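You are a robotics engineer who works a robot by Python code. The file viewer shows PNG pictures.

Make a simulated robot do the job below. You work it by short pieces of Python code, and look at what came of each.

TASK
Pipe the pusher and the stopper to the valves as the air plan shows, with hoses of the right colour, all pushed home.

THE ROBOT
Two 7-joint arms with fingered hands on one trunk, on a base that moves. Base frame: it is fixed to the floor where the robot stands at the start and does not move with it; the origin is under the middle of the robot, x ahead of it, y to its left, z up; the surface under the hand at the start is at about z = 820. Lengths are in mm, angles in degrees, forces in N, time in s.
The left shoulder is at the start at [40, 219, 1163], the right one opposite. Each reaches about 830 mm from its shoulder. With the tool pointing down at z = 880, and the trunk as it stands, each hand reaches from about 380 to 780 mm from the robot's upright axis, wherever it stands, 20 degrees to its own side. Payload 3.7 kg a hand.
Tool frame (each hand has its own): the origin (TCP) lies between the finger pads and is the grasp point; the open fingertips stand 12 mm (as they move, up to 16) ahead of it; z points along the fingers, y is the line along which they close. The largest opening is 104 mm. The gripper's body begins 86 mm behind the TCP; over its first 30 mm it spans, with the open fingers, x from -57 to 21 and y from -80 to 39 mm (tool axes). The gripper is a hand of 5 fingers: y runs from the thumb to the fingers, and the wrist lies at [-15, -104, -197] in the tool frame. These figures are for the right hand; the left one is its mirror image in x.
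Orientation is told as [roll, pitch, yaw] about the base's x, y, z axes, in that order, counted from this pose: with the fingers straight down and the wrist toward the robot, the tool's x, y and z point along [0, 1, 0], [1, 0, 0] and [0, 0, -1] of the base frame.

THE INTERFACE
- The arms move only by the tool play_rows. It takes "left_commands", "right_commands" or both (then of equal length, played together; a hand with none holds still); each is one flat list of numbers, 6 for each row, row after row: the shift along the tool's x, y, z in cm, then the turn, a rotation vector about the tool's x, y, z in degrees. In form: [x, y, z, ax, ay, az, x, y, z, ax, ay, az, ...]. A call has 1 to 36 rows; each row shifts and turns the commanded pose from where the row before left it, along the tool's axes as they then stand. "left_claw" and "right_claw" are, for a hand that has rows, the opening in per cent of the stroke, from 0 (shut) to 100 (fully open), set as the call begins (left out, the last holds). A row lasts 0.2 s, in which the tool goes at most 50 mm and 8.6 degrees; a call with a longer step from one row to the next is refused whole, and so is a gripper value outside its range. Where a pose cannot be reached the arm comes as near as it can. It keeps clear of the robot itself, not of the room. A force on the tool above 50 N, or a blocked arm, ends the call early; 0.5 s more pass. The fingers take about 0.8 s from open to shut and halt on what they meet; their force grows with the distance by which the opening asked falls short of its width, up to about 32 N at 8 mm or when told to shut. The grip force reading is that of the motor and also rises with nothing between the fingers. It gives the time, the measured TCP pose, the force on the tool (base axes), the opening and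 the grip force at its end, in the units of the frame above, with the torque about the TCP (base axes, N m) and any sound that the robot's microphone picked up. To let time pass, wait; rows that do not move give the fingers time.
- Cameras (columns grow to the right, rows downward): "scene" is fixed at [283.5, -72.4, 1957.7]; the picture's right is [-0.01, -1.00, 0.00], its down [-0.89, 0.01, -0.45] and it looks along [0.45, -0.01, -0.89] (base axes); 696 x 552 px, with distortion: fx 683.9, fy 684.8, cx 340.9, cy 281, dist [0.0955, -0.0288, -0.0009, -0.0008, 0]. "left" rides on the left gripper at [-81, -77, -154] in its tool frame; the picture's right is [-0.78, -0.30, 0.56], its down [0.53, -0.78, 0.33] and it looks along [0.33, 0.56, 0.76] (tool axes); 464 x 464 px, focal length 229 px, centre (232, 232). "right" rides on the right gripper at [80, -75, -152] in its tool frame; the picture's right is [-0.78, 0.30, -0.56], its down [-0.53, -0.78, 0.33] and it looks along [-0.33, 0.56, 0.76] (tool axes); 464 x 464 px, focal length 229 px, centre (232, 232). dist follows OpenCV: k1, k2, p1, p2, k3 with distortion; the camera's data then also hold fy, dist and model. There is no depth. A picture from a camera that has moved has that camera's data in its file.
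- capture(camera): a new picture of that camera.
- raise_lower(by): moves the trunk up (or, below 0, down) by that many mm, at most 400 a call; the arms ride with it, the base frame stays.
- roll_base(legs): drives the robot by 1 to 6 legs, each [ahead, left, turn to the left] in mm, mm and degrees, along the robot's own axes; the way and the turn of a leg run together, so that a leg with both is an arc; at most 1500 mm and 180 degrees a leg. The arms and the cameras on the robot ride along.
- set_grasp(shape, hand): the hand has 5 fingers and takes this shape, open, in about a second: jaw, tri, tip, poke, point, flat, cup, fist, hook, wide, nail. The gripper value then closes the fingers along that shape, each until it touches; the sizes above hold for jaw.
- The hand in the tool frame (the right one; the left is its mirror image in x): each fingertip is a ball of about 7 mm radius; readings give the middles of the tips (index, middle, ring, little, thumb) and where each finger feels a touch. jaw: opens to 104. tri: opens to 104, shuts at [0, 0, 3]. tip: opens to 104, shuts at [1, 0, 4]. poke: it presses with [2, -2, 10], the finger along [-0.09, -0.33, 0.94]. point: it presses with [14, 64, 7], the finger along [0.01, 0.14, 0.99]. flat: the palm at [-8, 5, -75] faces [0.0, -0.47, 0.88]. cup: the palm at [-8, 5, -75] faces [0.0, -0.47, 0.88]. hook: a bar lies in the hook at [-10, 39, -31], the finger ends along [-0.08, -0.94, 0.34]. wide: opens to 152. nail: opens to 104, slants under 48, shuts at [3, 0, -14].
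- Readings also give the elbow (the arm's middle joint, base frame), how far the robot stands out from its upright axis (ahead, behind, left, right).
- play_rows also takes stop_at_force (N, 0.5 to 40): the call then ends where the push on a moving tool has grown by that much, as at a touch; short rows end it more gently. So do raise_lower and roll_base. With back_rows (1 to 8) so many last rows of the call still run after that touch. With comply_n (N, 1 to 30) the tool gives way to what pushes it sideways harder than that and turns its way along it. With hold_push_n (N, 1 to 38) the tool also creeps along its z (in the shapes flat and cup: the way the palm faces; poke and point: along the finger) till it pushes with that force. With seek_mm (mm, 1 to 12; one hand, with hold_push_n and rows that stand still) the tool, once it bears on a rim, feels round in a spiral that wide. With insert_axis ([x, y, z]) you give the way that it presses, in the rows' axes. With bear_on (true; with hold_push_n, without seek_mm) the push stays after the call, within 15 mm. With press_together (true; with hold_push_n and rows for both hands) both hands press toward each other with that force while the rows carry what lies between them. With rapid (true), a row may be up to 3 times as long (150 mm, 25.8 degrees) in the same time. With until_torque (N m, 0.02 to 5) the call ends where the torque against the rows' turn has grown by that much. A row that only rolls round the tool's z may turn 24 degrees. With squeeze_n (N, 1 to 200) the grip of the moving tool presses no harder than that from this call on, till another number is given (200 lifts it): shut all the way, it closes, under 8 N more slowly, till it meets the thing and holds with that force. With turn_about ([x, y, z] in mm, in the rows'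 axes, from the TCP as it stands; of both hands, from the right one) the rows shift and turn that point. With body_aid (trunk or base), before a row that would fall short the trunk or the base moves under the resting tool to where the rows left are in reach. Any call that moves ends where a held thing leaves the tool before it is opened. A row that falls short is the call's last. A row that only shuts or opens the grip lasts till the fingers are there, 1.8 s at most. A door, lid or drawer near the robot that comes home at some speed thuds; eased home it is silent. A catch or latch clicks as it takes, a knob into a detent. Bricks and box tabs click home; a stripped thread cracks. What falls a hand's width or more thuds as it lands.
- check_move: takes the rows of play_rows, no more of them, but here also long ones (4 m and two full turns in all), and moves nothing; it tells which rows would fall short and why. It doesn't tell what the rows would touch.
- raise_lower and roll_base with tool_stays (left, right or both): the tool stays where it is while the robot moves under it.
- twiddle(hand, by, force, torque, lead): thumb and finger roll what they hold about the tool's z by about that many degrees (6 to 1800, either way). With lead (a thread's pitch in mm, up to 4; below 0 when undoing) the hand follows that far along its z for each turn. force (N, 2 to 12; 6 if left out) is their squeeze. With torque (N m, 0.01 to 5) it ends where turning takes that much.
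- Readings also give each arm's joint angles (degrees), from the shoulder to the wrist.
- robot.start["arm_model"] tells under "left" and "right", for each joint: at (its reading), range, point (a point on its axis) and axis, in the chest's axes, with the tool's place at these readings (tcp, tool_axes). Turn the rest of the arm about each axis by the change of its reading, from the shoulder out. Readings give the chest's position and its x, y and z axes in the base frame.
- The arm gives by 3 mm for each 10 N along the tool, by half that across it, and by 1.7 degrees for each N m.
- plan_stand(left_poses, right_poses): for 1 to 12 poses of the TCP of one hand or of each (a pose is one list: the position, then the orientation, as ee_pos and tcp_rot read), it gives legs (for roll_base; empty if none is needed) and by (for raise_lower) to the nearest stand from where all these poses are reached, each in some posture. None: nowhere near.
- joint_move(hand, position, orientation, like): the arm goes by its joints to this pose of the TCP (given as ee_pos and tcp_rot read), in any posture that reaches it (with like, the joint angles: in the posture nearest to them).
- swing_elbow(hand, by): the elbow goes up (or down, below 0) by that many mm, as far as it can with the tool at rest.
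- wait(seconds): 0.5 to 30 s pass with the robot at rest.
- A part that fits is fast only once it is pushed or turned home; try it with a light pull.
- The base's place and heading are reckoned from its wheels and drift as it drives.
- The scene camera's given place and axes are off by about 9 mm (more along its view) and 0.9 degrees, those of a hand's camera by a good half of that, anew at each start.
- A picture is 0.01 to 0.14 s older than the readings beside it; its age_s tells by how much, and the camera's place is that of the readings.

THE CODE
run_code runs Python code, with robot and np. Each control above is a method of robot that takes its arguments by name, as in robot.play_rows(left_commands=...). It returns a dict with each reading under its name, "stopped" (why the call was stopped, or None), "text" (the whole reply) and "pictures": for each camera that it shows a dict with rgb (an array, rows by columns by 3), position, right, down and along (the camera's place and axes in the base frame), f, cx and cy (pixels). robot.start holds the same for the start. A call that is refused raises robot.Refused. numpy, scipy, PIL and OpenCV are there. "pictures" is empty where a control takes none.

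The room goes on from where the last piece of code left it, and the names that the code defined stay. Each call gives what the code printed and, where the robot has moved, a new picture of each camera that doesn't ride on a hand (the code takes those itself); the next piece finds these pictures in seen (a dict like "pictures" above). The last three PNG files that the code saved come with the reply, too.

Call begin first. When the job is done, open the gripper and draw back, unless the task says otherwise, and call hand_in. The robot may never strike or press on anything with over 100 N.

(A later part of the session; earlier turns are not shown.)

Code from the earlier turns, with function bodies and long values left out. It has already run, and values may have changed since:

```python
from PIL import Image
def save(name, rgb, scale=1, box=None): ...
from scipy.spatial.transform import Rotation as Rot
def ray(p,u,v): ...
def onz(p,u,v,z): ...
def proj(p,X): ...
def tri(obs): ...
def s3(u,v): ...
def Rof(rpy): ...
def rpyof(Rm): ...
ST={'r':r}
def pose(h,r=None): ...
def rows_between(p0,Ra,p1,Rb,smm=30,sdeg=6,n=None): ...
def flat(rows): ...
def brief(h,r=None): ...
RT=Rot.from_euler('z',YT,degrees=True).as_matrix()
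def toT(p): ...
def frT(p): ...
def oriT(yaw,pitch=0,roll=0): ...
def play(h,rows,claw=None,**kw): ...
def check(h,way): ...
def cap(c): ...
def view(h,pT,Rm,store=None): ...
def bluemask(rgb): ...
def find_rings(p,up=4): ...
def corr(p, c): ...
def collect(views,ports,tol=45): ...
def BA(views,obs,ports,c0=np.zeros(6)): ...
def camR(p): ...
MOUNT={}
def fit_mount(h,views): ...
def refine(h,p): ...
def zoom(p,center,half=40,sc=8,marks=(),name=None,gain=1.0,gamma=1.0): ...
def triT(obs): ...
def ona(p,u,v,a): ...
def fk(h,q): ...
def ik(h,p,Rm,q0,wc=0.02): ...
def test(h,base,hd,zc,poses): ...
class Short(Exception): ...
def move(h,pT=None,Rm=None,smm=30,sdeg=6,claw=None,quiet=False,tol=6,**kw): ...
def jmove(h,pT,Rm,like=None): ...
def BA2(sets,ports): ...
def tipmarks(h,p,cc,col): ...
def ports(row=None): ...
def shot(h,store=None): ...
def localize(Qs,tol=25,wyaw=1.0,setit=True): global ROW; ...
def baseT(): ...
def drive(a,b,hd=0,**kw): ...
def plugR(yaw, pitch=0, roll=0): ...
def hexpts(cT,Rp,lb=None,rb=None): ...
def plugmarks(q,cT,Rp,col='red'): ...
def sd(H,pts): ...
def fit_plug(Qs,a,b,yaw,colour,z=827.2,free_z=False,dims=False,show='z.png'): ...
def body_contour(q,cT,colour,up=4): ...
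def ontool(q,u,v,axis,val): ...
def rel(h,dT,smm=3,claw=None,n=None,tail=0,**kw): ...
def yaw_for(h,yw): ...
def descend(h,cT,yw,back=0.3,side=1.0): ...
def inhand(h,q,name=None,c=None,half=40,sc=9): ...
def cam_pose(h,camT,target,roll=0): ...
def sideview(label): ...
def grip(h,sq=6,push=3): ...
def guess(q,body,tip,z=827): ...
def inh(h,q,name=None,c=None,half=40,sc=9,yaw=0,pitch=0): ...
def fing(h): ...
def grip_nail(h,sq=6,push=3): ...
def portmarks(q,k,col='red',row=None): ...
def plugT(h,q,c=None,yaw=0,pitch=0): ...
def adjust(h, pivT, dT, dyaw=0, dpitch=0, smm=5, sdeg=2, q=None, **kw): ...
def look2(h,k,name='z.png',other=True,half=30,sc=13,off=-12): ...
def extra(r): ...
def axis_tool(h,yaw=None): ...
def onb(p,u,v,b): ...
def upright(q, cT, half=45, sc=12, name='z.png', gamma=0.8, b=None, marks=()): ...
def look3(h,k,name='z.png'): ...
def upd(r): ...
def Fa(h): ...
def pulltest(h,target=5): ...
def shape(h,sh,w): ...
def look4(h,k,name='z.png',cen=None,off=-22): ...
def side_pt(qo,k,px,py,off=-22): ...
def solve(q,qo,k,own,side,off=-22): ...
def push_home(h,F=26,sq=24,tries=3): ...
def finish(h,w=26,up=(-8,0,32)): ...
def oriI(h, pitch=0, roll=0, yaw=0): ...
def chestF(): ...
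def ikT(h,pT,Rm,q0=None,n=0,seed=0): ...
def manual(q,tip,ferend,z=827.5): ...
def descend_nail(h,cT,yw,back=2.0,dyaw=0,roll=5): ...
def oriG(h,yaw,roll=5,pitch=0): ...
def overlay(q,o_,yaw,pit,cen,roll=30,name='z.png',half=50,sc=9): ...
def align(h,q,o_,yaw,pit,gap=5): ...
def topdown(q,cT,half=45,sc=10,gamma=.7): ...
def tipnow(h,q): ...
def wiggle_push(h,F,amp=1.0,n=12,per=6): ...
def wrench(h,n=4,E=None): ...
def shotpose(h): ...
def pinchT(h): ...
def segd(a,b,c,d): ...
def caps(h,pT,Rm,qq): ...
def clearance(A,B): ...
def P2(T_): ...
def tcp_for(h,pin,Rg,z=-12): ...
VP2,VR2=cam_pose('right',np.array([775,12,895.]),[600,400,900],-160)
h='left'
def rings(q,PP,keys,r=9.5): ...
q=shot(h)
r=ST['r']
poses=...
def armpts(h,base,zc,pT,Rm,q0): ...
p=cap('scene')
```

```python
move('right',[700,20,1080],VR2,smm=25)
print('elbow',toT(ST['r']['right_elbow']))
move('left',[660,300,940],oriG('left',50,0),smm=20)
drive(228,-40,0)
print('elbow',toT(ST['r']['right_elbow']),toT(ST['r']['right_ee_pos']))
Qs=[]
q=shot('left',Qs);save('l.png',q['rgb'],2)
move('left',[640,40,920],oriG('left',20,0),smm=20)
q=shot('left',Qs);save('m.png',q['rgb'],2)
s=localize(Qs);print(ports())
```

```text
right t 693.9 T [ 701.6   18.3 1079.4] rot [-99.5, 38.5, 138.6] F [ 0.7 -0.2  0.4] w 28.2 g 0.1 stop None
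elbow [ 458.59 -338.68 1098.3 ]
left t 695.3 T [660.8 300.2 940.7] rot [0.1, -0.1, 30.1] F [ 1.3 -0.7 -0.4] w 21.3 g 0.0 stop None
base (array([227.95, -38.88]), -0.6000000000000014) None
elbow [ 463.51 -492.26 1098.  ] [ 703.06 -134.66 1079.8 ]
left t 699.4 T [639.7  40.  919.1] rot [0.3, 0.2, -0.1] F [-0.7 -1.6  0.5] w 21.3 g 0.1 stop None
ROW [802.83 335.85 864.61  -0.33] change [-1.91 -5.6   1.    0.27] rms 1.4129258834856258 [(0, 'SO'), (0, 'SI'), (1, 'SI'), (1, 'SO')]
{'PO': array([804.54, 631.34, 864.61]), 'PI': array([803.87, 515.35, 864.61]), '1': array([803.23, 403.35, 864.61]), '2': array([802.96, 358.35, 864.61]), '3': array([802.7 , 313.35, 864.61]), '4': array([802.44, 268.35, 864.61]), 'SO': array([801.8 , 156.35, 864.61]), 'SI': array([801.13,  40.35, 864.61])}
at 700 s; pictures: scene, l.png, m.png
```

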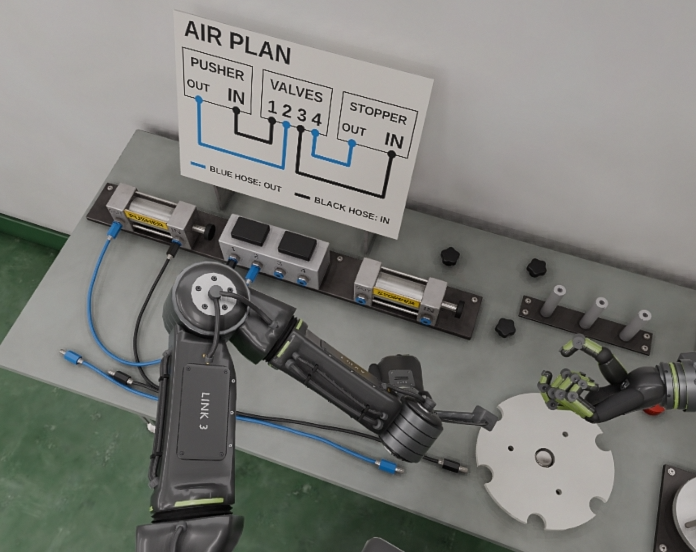

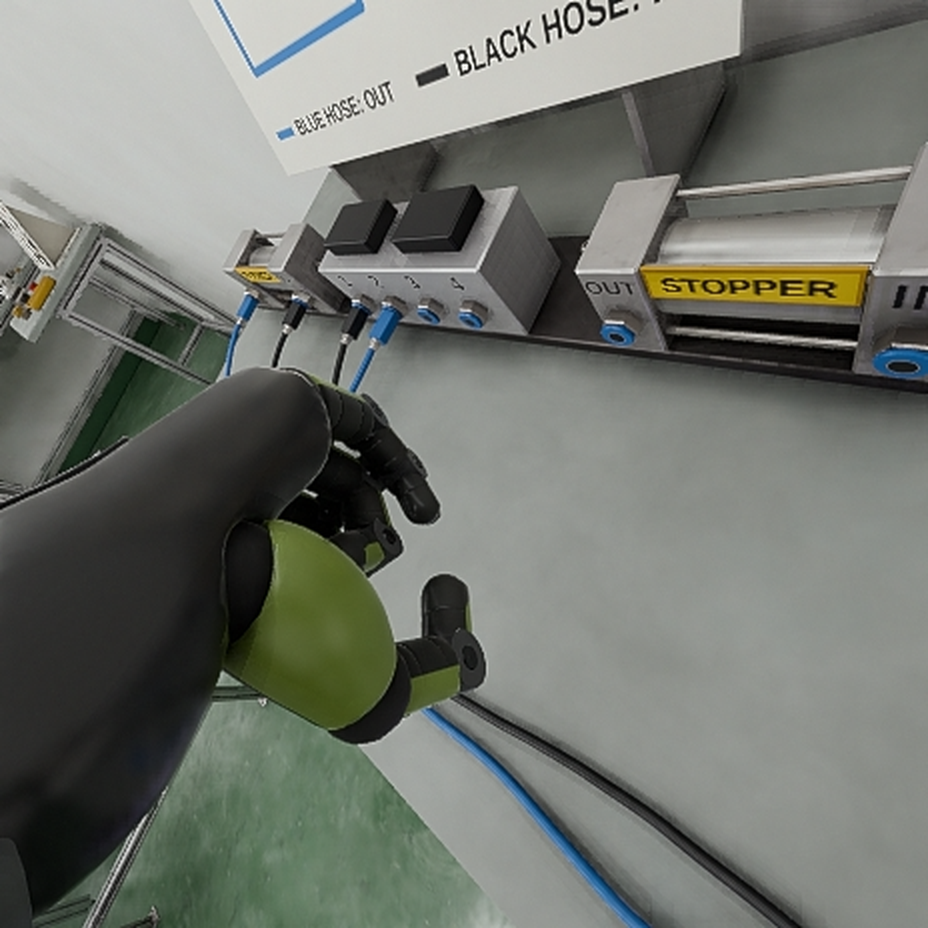

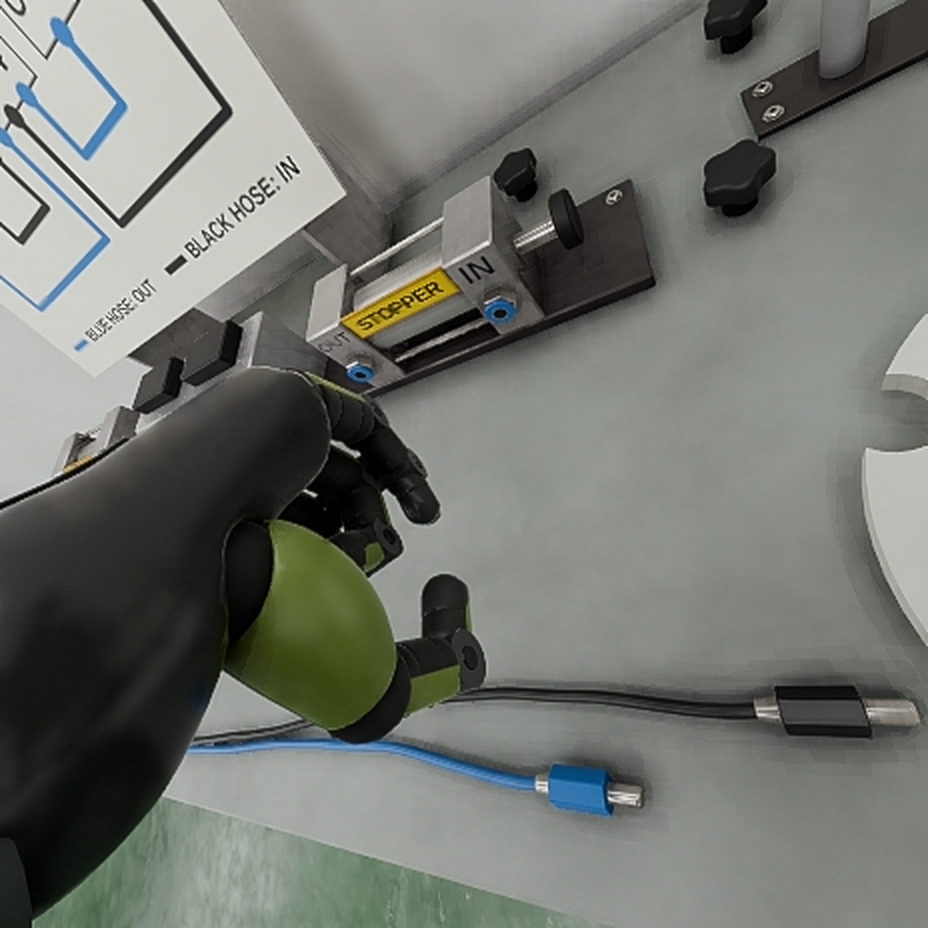

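```python
h='left'
cC,ywC=manual(q,(458,356.5),(378,354.3))
cD,ywD=manual(q,(322,398),(268,391.5))
play(h,[[0]*6]*4,27)
move(h,[cC[0],cC[1]+10,890],oriG(h,yaw_for(h,ywC),5),smm=15)
q=shot(h);save('l.png',q['rgb'],2)
im=topdown(q,np.array([cC[0],cC[1],827.5]),half=55,sc=8);Image.fromarray(im).save('z.png')
```

```text
len 47.40610955567542 [584.44 -64.15 827.5 ] -89.99734726062117
len 49.155941498747346 [550.88  32.47 827.5 ] -89.87680860086047
left t 703.1 T [584.3 -55.9 889.2] rot [-0.1, 4.7, -20.1] F [ 0.1  0.8 -0.8] w 27.7 g 0.1 stop None
at 704 s; pictures: scene, l.png, z.png
```

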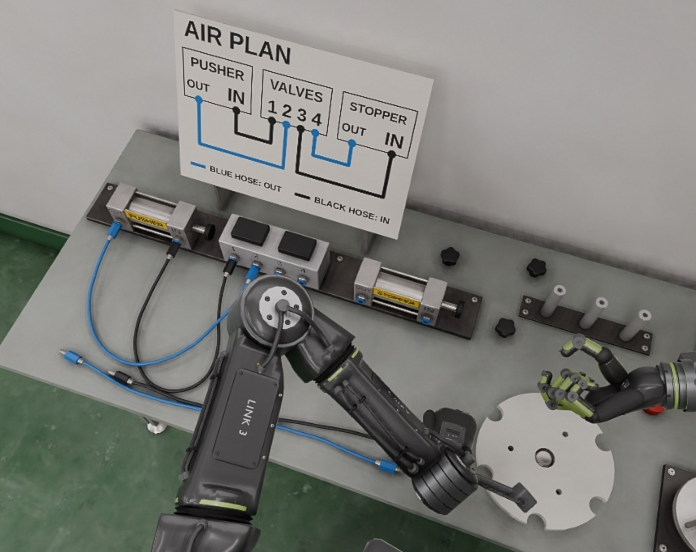

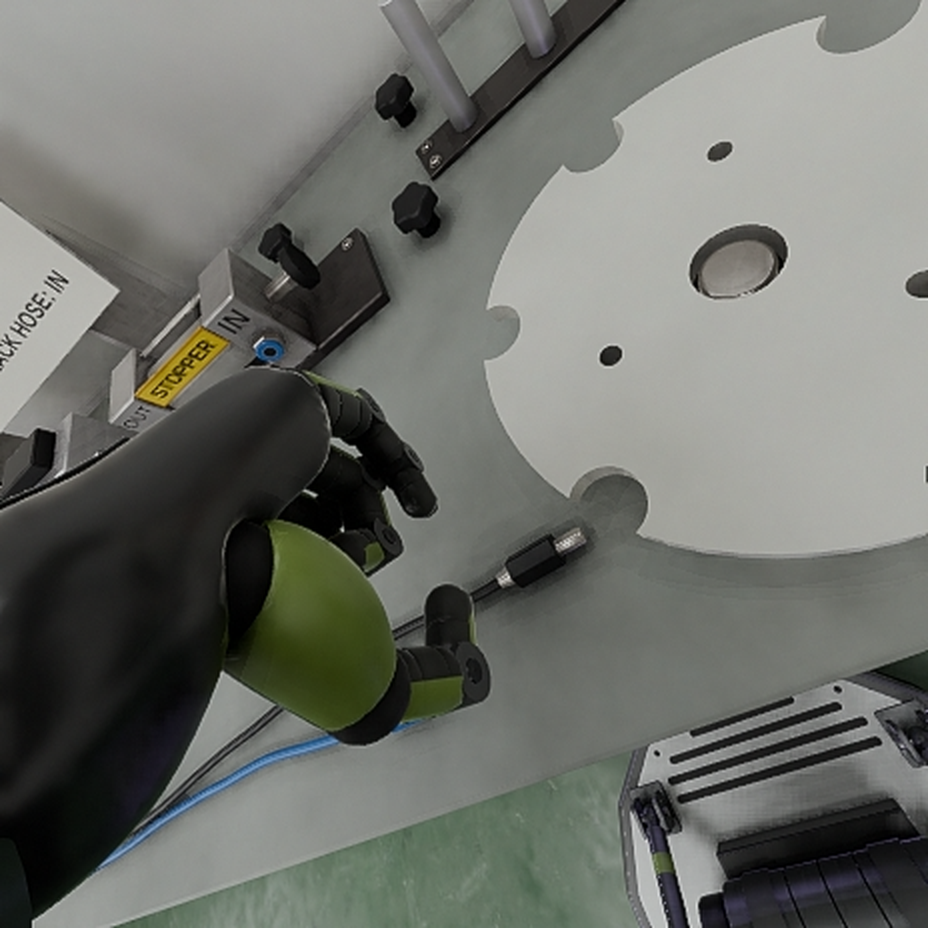

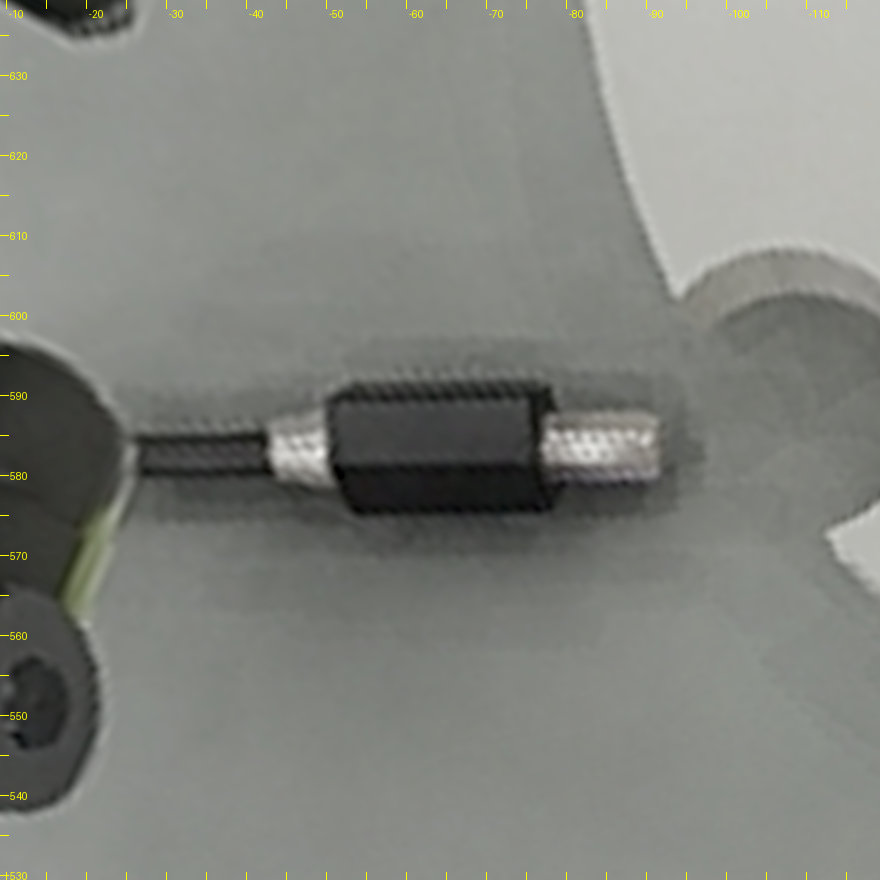

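```python
cC=np.array([583.5,-64.5,827.3]);ywC=-89.5
r=descend_nail(h,cC,ywC,back=2.5,roll=4)
q=shot(h);inh(h,q,'z.png');print('pinch',toT(q['tcp']+q['R']@np.array([-2.5,-0.7,-14])),toT(q['tcp']))
```

```text
left t 706.1 T [582.5 -57.1 836.3] rot [0.0, 4.1, -19.4] F [0.2 0.1 0.4] w 27.7 g 0.0 stop None
err [ 0.48 -2.23]
left t 708.0 T [583.  -58.7 819. ] rot [0.2, 4.0, -19.5] F [-0.8  0.5  0. ] w 27.7 g 0.1 stop None
left t 710.1 T [582.9 -59.7 814.1] rot [0.0, 3.9, -19.5] F [ 0.5 -0.7  1.1] w 28.2 g 0.1 stop stopped in row 8 (left hand): the force on the tool changed by as much as was asked; the commanded pose now lies on the row's line, as far along as the tool got
  tips [[-1.8, 20.7, -14.1], [-2.8, -21.5, -15.9]] touch [[-4.5, 21.0, -6.4], None, None, None, None]
pinch [585.65 -61.76 828.64] [585.4  -59.26 814.63]
at 711 s; pictures: scene, z.png
```

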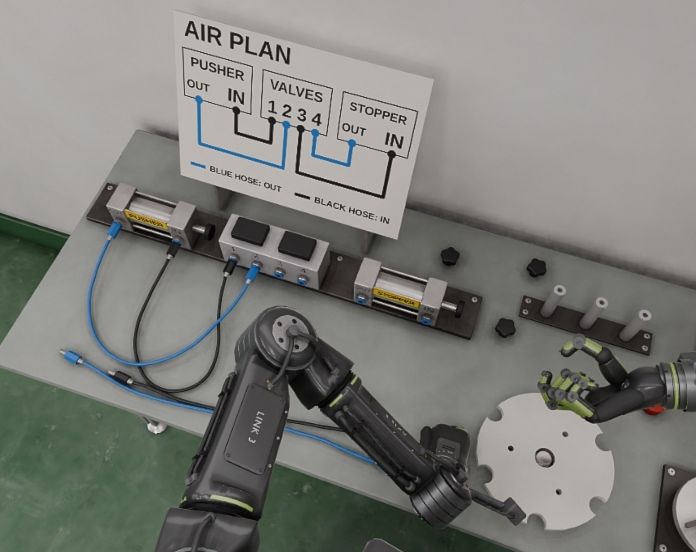

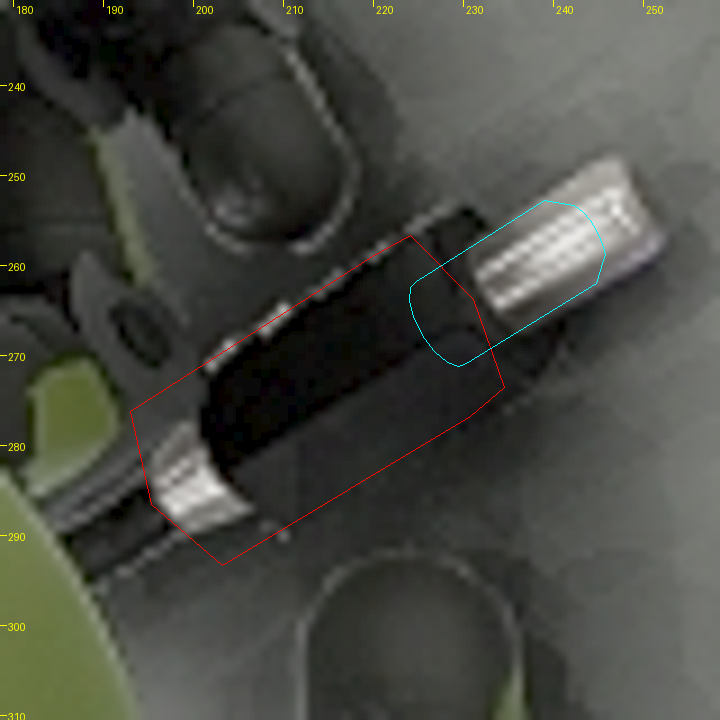

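```python
def grip2(h,sqs=(11,16),push=3):
    r=play(h,[[0]*6]*8,0,squeeze_n=6,hold_push_n=push);brief(h);fing(h)
    r=rel(h,[0,0,5],smm=2,tail=2);fing(h)
    ims=[inh(h,shot(h))]
    for sq in sqs:
        play(h,[[0]*6]*6,0,squeeze_n=sq)
        q=shot(h);brief(h);fing(h)
    ims.append(inh(h,q))
    Image.fromarray(np.hstack(ims)).save('z.png');return q
q=grip2(h)
```

```text
left t 713.3 T [583.3 -60.4 813.9] rot [0.0, 3.9, -19.5] F [-0.8  1.1  3.4] w 9.6 g 6.2 stop None
  tips [[-3.4, 10.7, -12.7], [-2.6, -14.3, -14.8]] touch [[-4.0, 8.3, -12.9], None, None, None, [-3.9, -10.8, -13.6]]
left t 714.4 T [583.3 -60.  816.4] rot [0.0, 3.9, -19.5] F [-0.8  0.3 -0.2] w 9.7 g 5.9 stop None
  tips [[-3.4, 10.7, -12.7], [-2.6, -14.3, -14.8]] touch [[-3.5, 6.7, -14.7], None, None, None, [-3.6, -9.1, -12.2]]
left t 716.7 T [583.3 -59.9 816.3] rot [0.0, 3.9, -19.5] F [-0.1  0.1 -0.1] w 8.9 g 10.9 stop None
  tips [[-4.3, 10.7, -14.3], [-3.8, -14.6, -14.8]] touch [[-4.1, 5.9, -15.1], None, None, None, [-4.0, -9.5, -13.3]]
left t 718.5 T [583.2 -60.1 816.3] rot [0.0, 3.9, -19.5] F [-0.3  0.5  0.2] w 8.3 g 15.9 stop None
  tips [[-2.8, 10.1, -14.4], [-3.8, -13.1, -15.4]] touch [[-3.3, 6.1, -14.0], None, None, None, [-3.6, -8.5, -13.0]]
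at 719 s; pictures: scene, z.png
```

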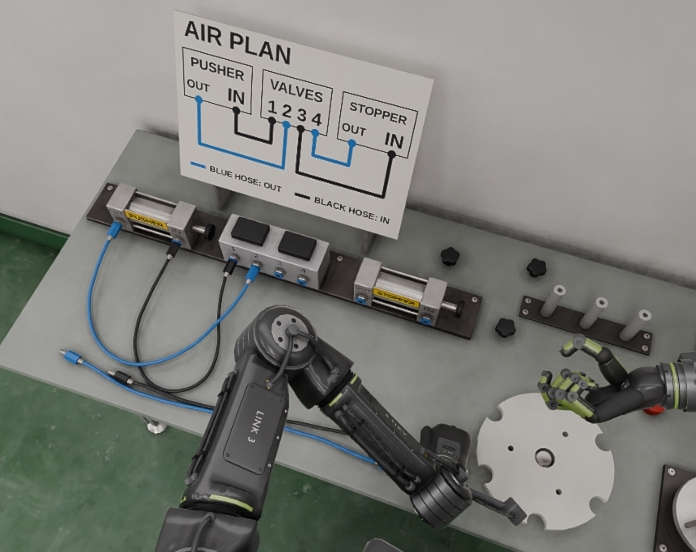

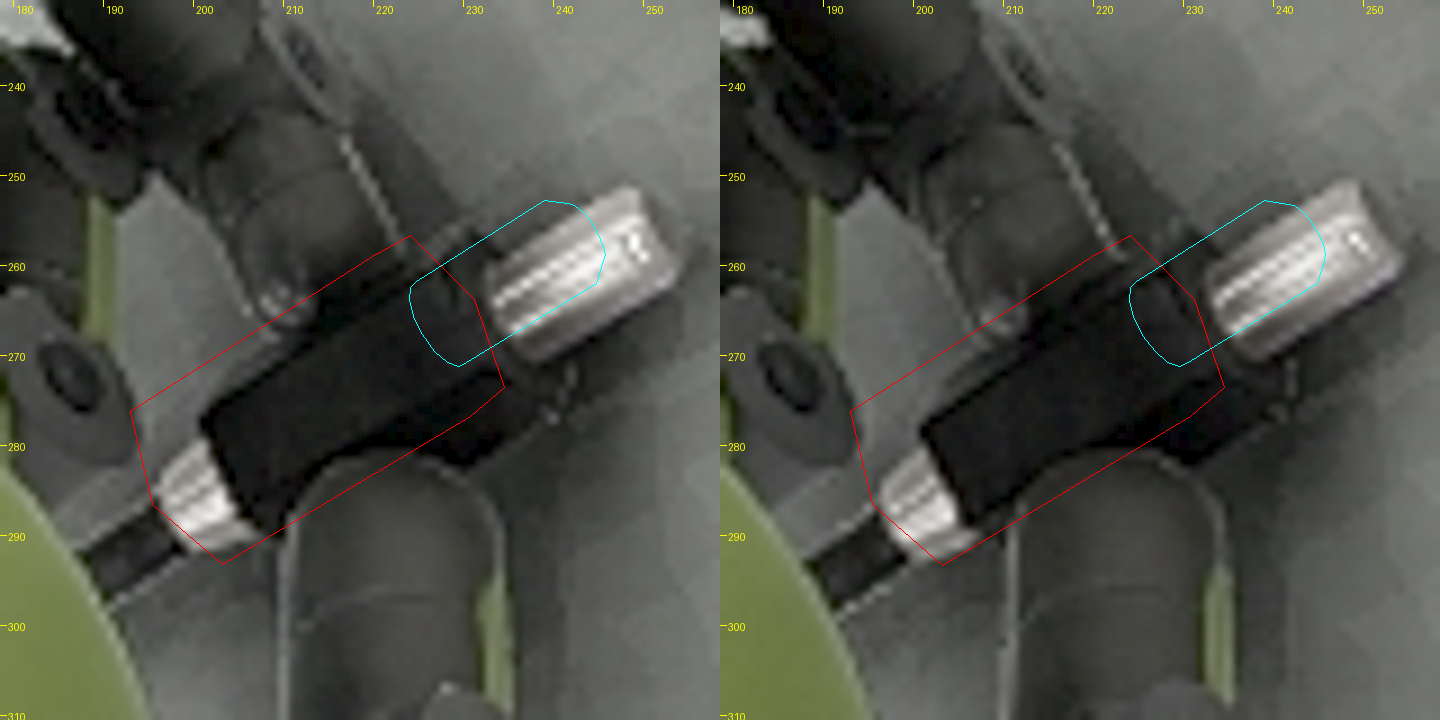

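```python
move('right',[680,-270,1090],VR2,smm=20);print('elbow',toT(ST['r']['right_elbow']))
move(h,[590,-50,842],oriG(h,4,4),smm=5)
move(h,[630,-15,850],oriG(h,35,3),smm=8,sdeg=4);fing(h)
move(h,[690,22,850],oriG(h,75,2),smm=8,sdeg=4);fing(h)
q=shot(h);inh(h,q,'z.png');save('l.png',q['rgb'],2)
Qs.append(q);s=localize(Qs[1:]);print(ports()['SI'])
```

```text
right t 720.5 T [ 679.4 -269.8 1089.4] rot [-99.7, 38.4, 138.1] F [ 0.7  0.1 -0.4] w 28.2 g 0.0 stop None
elbow [ 404.3  -538.92 1117.  ]
left t 722.0 T [590.4 -49.  845.5] rot [0.3, 4.3, -15.9] F [ 0.6 -0.1  0.3] w 8.3 g 16.4 stop None
left t 724.0 T [630.2 -14.4 849.7] rot [-0.5, 2.9, 15.3] F [ 0.7 -0.1 -1.2] w 8.2 g 16.6 stop None
  tips [[-2.8, 10.1, -14.4], [-3.8, -13.1, -15.4]] touch [[-3.2, 6.1, -13.4], None, None, None, [-4.2, -8.8, -13.9]]
left t 726.5 T [687.9  20.  848. ] rot [0.4, 2.3, 54.6] F [-0.2  0.2 -0.1] w 8.2 g 15.9 stop None
  tips [[-2.9, 10.1, -14.0], [-3.3, -13.8, -14.5]] touch [[-2.7, 5.8, -13.8], None, None, None, [-4.5, -9.0, -14.0]]
ROW [801.08 337.03 863.62  -0.08] change [-1.75  1.18 -1.    0.25] rms 0.5242753725436299 [(0, 'SI'), (0, 'SO'), (1, 'SI')]
[800.67  41.53 863.62]
at 727 s; pictures: scene, z.png, l.png
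```

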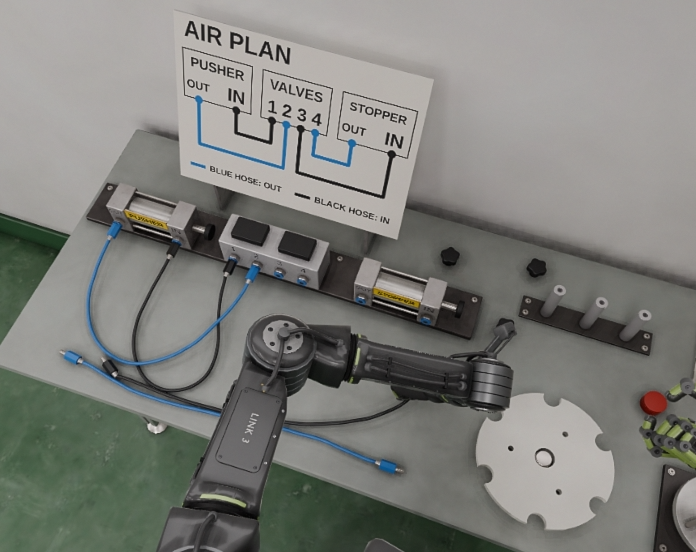

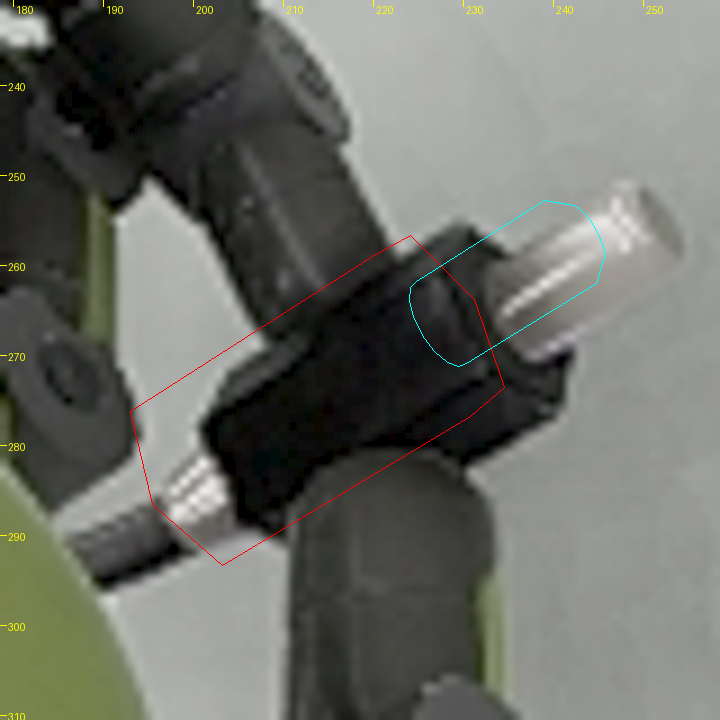

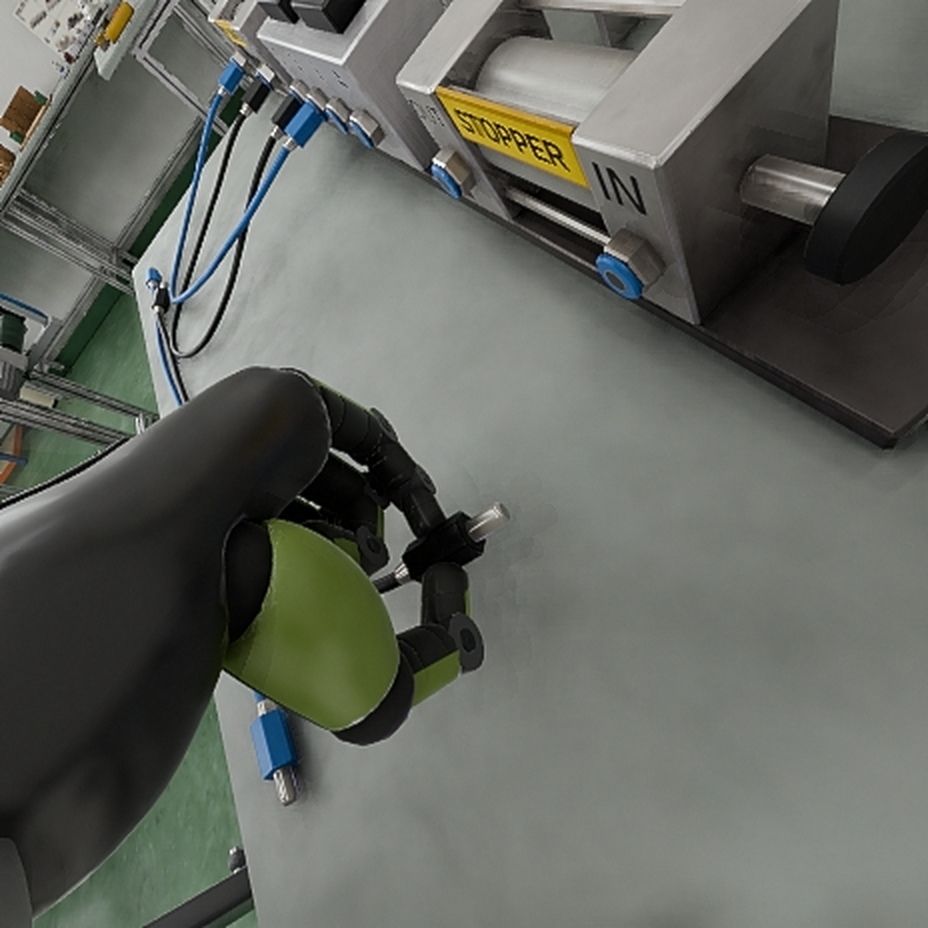

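```python
k='SI';P_=ports()[k];Rg=oriG(h,90,2)
move(h,tcp_for(h,P_+[-70,-3,0],Rg,-14),Rg,smm=8,sdeg=4)
move(h,tcp_for(h,P_+[-47,0,0],Rg,-14),Rg,smm=6,stop_at_force=3);fing(h)
def viewopts(hv,k,opts,adv=36):
    ho='left' if hv=='right' else 'right'
    pl,Rl=pose(ho);ql=np.array(ST['r'][ho+'_joint angles'])
    A0=caps(ho,toT(pl),Rl,ql);A1=caps(ho,toT(pl)+[adv,0,0],Rl,ql);P_=ports()[k]
    for camT,tg,ro in opts:
        pT,Rv=cam_pose(hv,np.array(camT,float),tg,ro)
        s=ikT(hv,pT,Rv)
        if not s: print(camT,'no ik');continue
        B=caps(hv,pT,Rv,s[0][1])
        Rm_,t_=MOUNT[hv];C=Rv@Rm_;X=C.T@(frT(P_)-frT(camT))
        low=[round(min(a[2],b[2])-r) for a,b,r in B]
        print(camT,tg,ro,'tcp',np.round(pT),'m',round(s[0][0]),np.round(s[0][1]),'elbow',np.round(s[0][2]),'clear',round(clearance(A0,B)),round(clearance(A1,B)),'px',np.round(232+229*X[:2]/X[2]),'depth',round(X[2]),'low',low)
viewopts('right',k,[([770,-270,915],[620,46,890],-160),([770,-250,915],[620,46,890],-160),([770,-230,915],[600,46,890],-160),([770,-210,915],[580,46,890],-160),([770,-230,915],[600,46,900],-165),([770,-200,912],[560,46,900],-165)])
```

```text
left t 728.9 T [729.9  42.2 851.3] rot [-0.1, 1.9, 70.3] F [-0.1  0.5 -0.3] w 7.6 g 16.3 stop None
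left t 730.2 T [750.7  41.  849.2] rot [0.0, 1.9, 70.3] F [ 0.9 -0.1 -1.1] w 7.6 g 15.8 stop None
  tips [[-2.5, 11.3, -13.4], [-3.3, -13.8, -14.5]] touch [[-2.5, 6.0, -12.2], None, None, None, [-3.5, -9.3, -14.9]]
[770, -270, 915] [620, 46, 890] -160 tcp [701. -98. 934.] m 49 [ 57.  43. -74.  81. -40.  66. -40.] elbow [ 475. -466. 1062.] clear 42 44 px [ 95. 253.] depth 271 low [1007, 957, 901, 885, 938, 890]
[770, -250, 915] [620, 46, 890] -160 tcp [696. -80. 934.] m 49 [ 56.  40. -72.  81. -43.  66. -38.] elbow [ 480. -455. 1054.] clear 28 31 px [ 84. 254.] depth 249 low [999, 957, 900, 884, 938, 890]
[770, -230, 915] [600, 46, 890] -160 tcp [682. -66. 933.] m 47 [ 59.  39. -77.  81. -41.  68. -41.] elbow [ 491. -448. 1062.] clear 19 24 px [ 54. 258.] depth 218 low [1007, 957, 900, 884, 938, 890]
[770, -210, 915] [580, 46, 890] -160 tcp [669. -54. 933.] m 44 [ 61.  37. -79.  79. -40.  71. -43.] elbow [ 500. -438. 1065.] clear 14 22 px [ 16. 263.] depth 187 low [1010, 957, 900, 884, 937, 890]
[770, -230, 915] [600, 46, 900] -165 tcp [680. -68. 940.] m 48 [ 58.  40. -76.  81. -39.  67. -47.] elbow [ 485. -451. 1057.] clear 20 24 px [ 49. 236.] depth 217 low [1002, 950, 900, 887, 944, 890]
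[770, -200, 912] [560, 46, 900] -165 tcp [657. -54. 939.] m 41 [ 60.  36. -78.  78. -38.  74. -50.] elbow [ 499. -435. 1058.] clear 17 26 px [-24. 240.] depth 165 low [1003, 947, 898, 886, 942, 887]
at 730 s; pictures: scene
```

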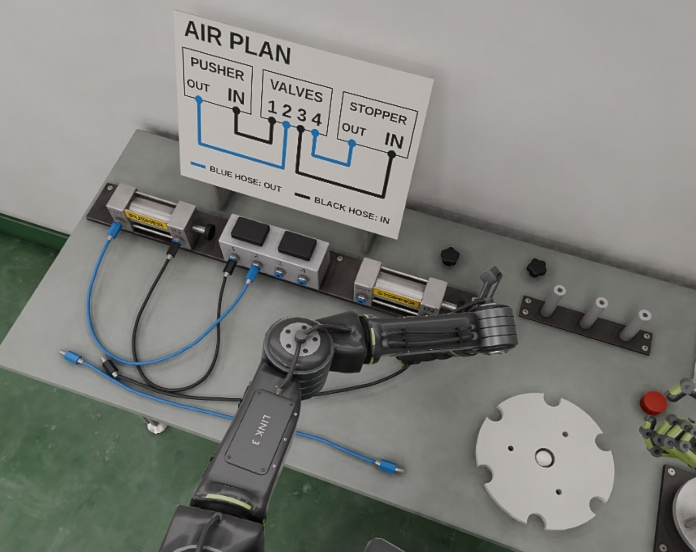

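```python
VP3,VR3=cam_pose('right',np.array([770,-255,922.]),[620,46,905],-165)
def pathclear(hv,way,n=6):
    ho='left' if hv=='right' else 'right'
    pl,Rl=pose(ho);A0=caps(ho,toT(pl),Rl,np.array(ST['r'][ho+'_joint angles']))
    p0,Ra=pose(hv);p0=toT(p0);q0=None;out=[]
    for p1,Rb in way:
        for t in np.linspace(0,1,n+1)[1:]:
            pT=p0+(np.array(p1)-p0)*t;Rv=Ra@Rot.from_rotvec(Rot.from_matrix(Ra.T@Rb).as_rotvec()*t).as_matrix()
            s=ikT(hv,pT,Rv,q0)
            if not s: out.append(None);continue
            q0=s[0][1];out.append(round(clearance(A0,caps(hv,pT,Rv,q0))))
        p0,Ra=np.array(p1,float),Rb
    print('clear',out,'last elbow',np.round(s[0][2]) if s else None)
    return out
way=[(VP3+[-10,-100,35],VR3),(VP3,VR3)]
c=pathclear('right',way);print(VP3)
assert min(c)>15
move('right',*way[0],smm=15);print('elbow',toT(ST['r']['right_elbow']))
r=move('right',*way[1],smm=8,stop_at_force=3);print('elbow',toT(ST['r']['right_elbow']))
q,qo=look4('left',k);save('r.png',qo['rgb'],2)
```

```text
clear [144, 131, 120, 111, 105, 97, 83, 70, 59, 48, 38, 28] last elbow [ 474. -464. 1058.]
[695.14 -85.8  946.17]
right t 732.7 T [ 685.7 -186.5  980.3] rot [-101.6, 44.7, 139.2] F [0.  0.8 0.7] w 28.2 g 0.1 stop None
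elbow [ 429.32 -506.19 1067.2 ]
right t 736.0 T [ 693.8 -130.4  968.8] rot [-101.6, 45.5, 138.9] F [-0.5 -1.2  0.1] w 28.2 g 0.1 stop stopped in row 10 (right hand): the arm was blocked (forearm on something outside); the commanded pose is now the measured one
elbow [ 452.18 -480.42 1051.4 ]
left t 736.6 T [750.3  40.6 848.9] rot [0.1, 1.9, 70.1] F [-0.7 -0.1 -0.4] w 7.6 g 16.0 stop None
  tips [[-3.1, 9.9, -13.0], [-3.3, -13.8, -14.5]] touch [[-1.6, 5.6, -11.3], None, None, None, [-3.1, -9.3, -14.6]]
at 737 s; hardest press of base, trunk or arm so far: 52 N; pictures: scene, z.png, r.png
```

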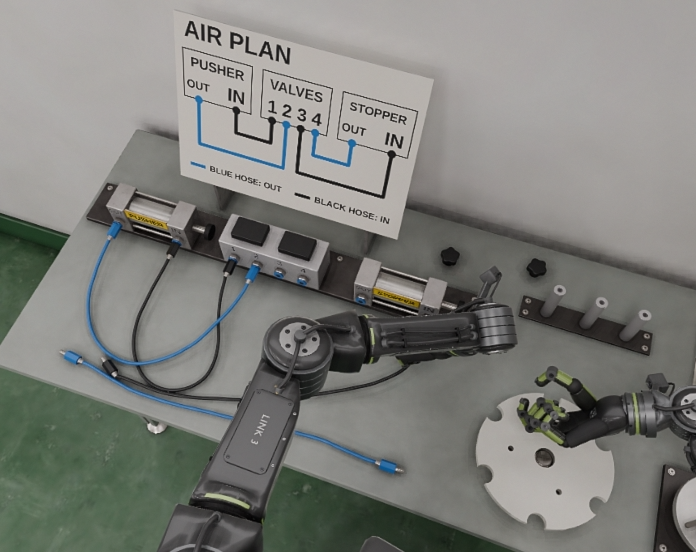

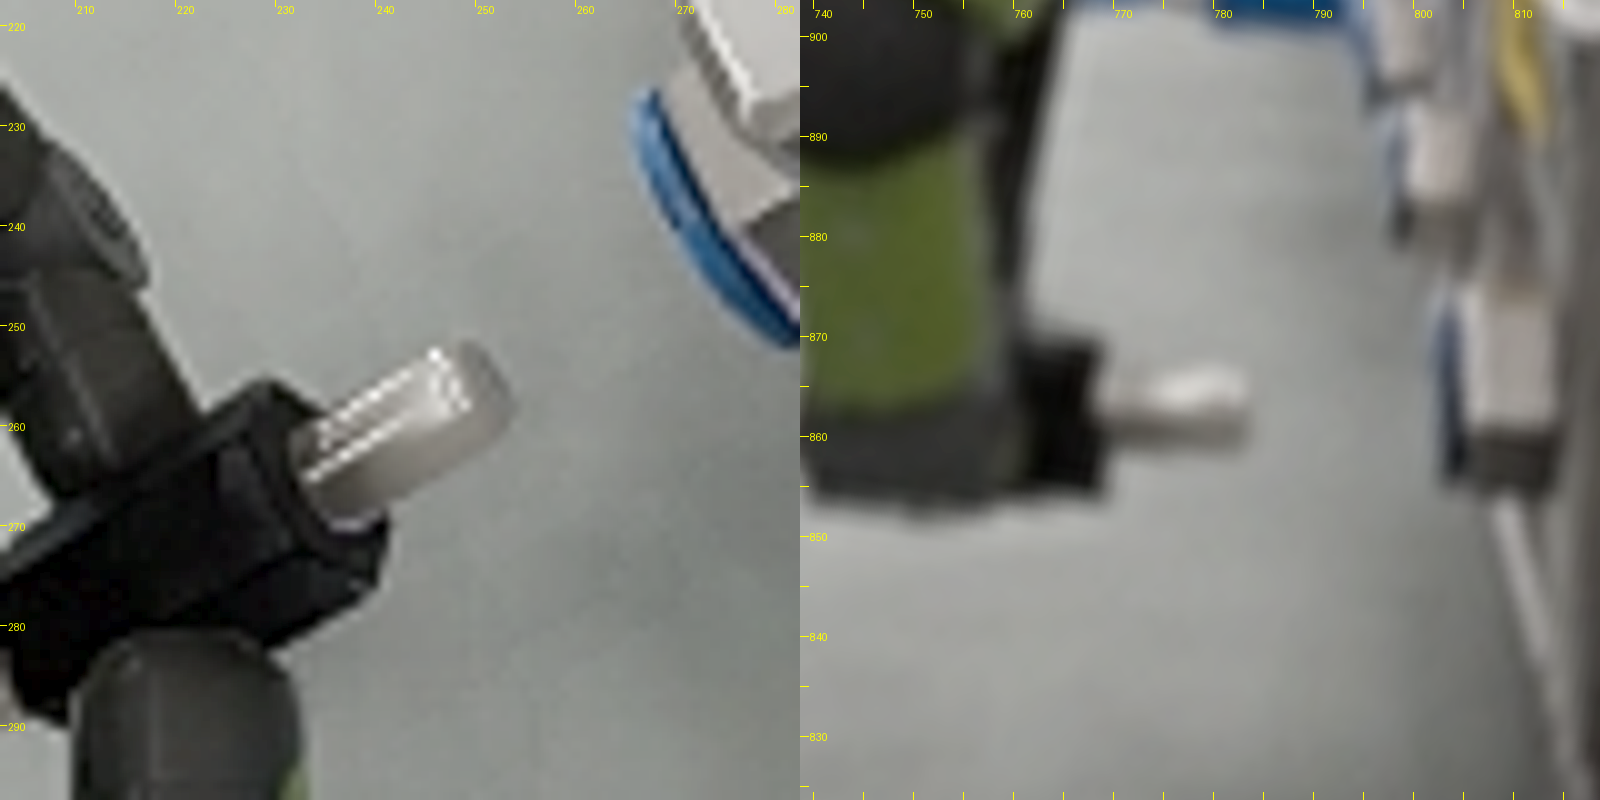

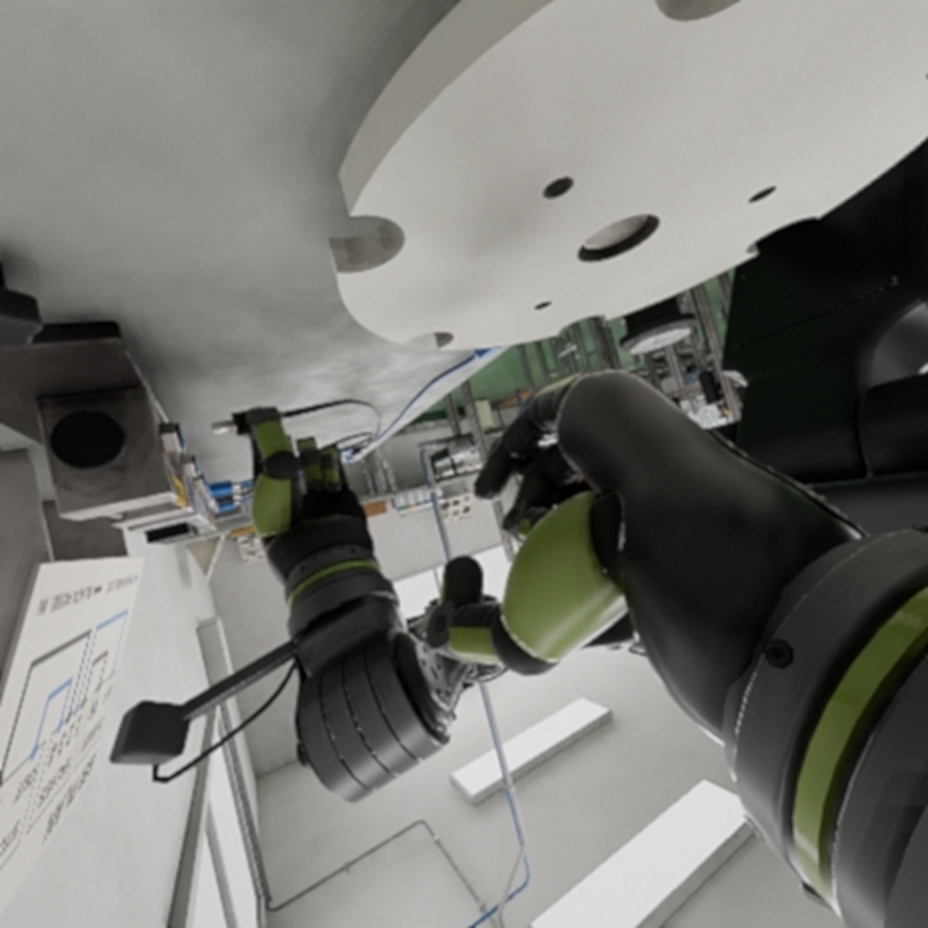

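```python
print(ST['r']['text'][:1500])
pr=toT(pose('right')[0]);o,Rb=chestF();pts=[toT(o+Rb@x) for x in fk('right',np.array(ST['r']['right_joint angles']))[2]]
print('elbow',pts[3],'wrist',pts[5]);HIT=(pts[3],pts[5])
r=rel('right',[0,0,60],smm=6);print(r['stopped'],'elbow',toT(r['right_elbow']))
p=cap('scene');save('s.png',p['rgb'],4,(480,330,696,552))
```

```text
t: 736.6
left_ee_pos: [718.9, -218.5, 848.9]
left_tcp_rot: [0.1, 1.9, 70.1]
left_force: [-0.2, 0.4, -1.2]
left_mean force: [-0.71, 0.16, -0.43]
left_ft_torque: [0.0, -0.01, -0.01]
left_gripper_width: 7.6
left_gripper_force: 16.0
left_shape: nail
left_fingertips: [[-3.1, 9.9, -13.0], [8.0, -3.0, -58.8], [24.6, -5.5, -66.2], [36.9, -6.3, -70.7], [-3.3, -13.8, -14.5]]
left_touch: [[-1.6, 5.6, -11.3], -, -, -, [-3.1, -9.3, -14.6]]
left_joint angles: [76.0, 5.8, -94.6, 65.3, 62.7, -109.7, 150.5]
left_elbow: [609.7, -24.9, 1110.2]
right_ee_pos: [609.2, -359.7, 968.7]
right_tcp_rot: [-101.7, 45.4, 138.9]
right_force: [0.0, -0.4, -0.3]
right_mean force: [0.07, -0.02, 0.28]
right_ft_torque: [0.04, -0.01, -0.02]
right_gripper_width: 28.2
right_gripper_force: 0.0
right_shape: nail
right_fingertips: [[2.9, 21.0, -14.2], [-8.1, -3.7, -46.9], [-24.9, -6.8, -55.5], [-36.7, -7.8, -61.9], [2.0, -20.6, -15.3]]
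right_joint angles: [50.8, 46.9, -60.4, 84.9, -43.7, 71.9, -41.1]
right_elbow: [258.6, -608.8, 1052.3]
the right forearm leant on something, up to 12 N
trunk travel left (down, up): [-427.0, 45.0]
robot x, y, heading: [200.8, -114.7, -20.6]
stands out: [556.0, 324.0, 299.0, 515.0]
chest position: [204.7, -117.6, 1189.4]
chest axes: [[0.9364, -0.3508, -0.0029], [0.3508, 0.9364, -0.0002], [0.0028, -0.0008, 1.0]]
hardest press of base, trunk or arm so far: 52 N
stops so far: 1
elbow [ 449.94 -481.04 1052.66] wrist [ 708.59 -344.8  1027.17]
right t 739.1 T [ 696.6 -131.7 1026.8] rot [-101.7, 45.4, 138.9] F [-0.1 -0.6  0.8] w 28.2 g 0.0 stop None
None elbow [ 450.82 -491.87 1074.9 ]
at 739 s; hardest press of base, trunk or arm so far: 52 N; pictures: scene, s.png
```

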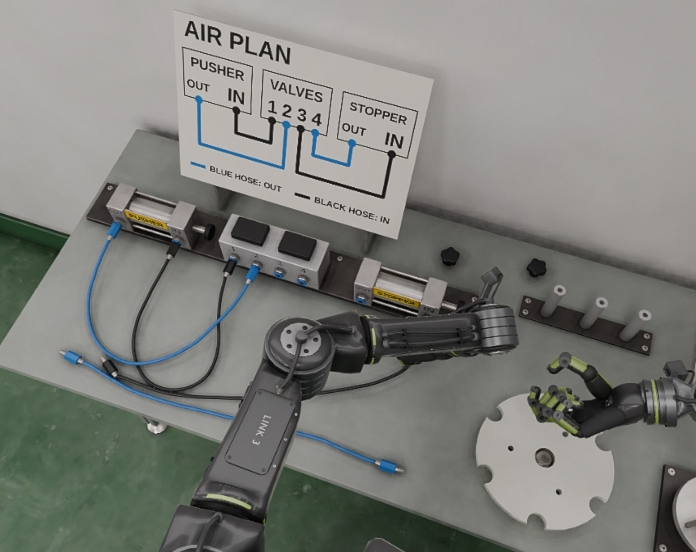

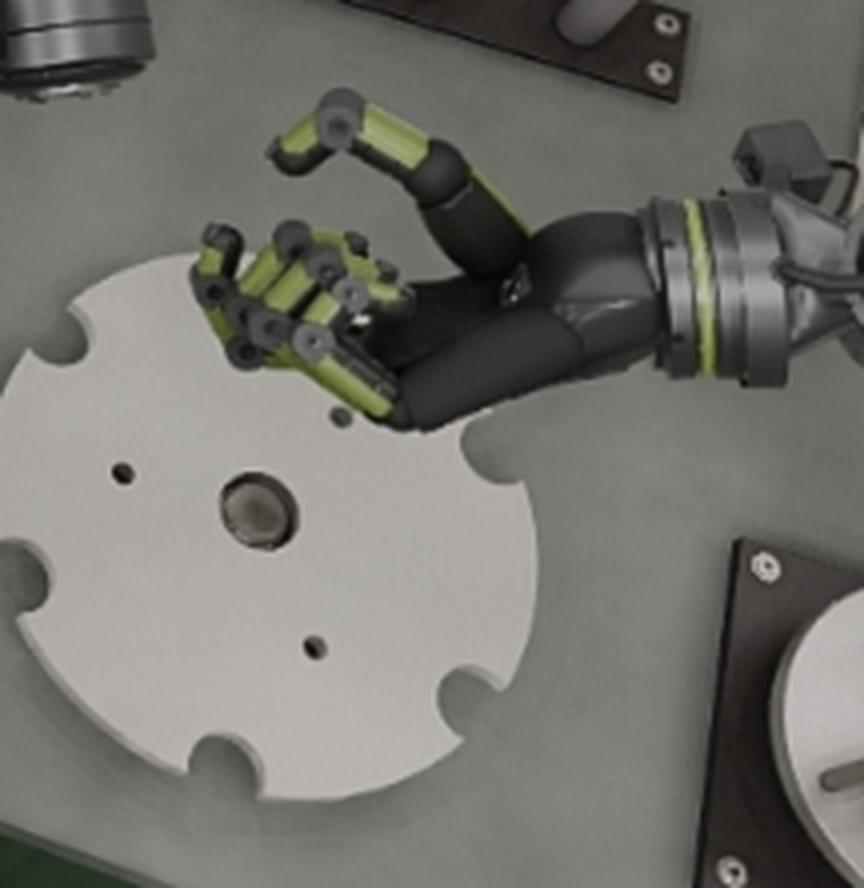

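```python
r=upd(robot.wait(seconds=0.5));print([l for l in r['text'].split('\n') if 'lean' in l or 'press' in l or 'stops' in l])
r=upd(robot.swing_elbow(hand='right',by=60));print(r['stopped'],'elbow',toT(r['right_elbow']),[l for l in r['text'].split('\n') if 'lean' in l or 'press' in l])
brief('left');fing('left')
o_,yaw,pit=solve(q,qo,k,own=dict(tip=(251.5,255.6),root=(236,265.6),fer=(199.3,289.5),port=(273.2,240.3)),side=dict(tip=(1247,407),root=(1100,415),fer=(770,433),port=(1432,388)))
overlay(q,o_,yaw,pit,(240,258),roll=30);
```

```text
['hardest press of base, trunk or arm so far: 52 N', 'stops so far: 1']
None elbow [ 462.99 -505.43 1136.5 ] ['hardest press of base, trunk or arm so far: 52 N']
left t 740.9 T [750.7  38.6 849.2] rot [0.0, 1.9, 70.1] F [-0.5  1.2 -0.4] w 8.0 g 16.1 stop None
  tips [[-4.1, 9.5, -12.7], [-4.0, -14.3, -14.5]] touch [[-1.8, 5.3, -11.4], None, None, None, [-4.1, -10.2, -14.3]]
tip [783.34  39.31 863.41] a(own)-a(side) -0.9
root [768.73  39.35 862.61] a(own)-a(side) 0.4
fer [735.97  39.1  860.88] a(own)-a(side) -1.8
port [801.74  39.64 865.22] a(own)-a(side) -1.6
yaw 0.2 pitch 3.1 port-tip [18.4   0.34  1.81] model port [800.67  41.53 863.62]
at 741 s; hardest press of base, trunk or arm so far: 52 N; pictures: scene, z.png
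```

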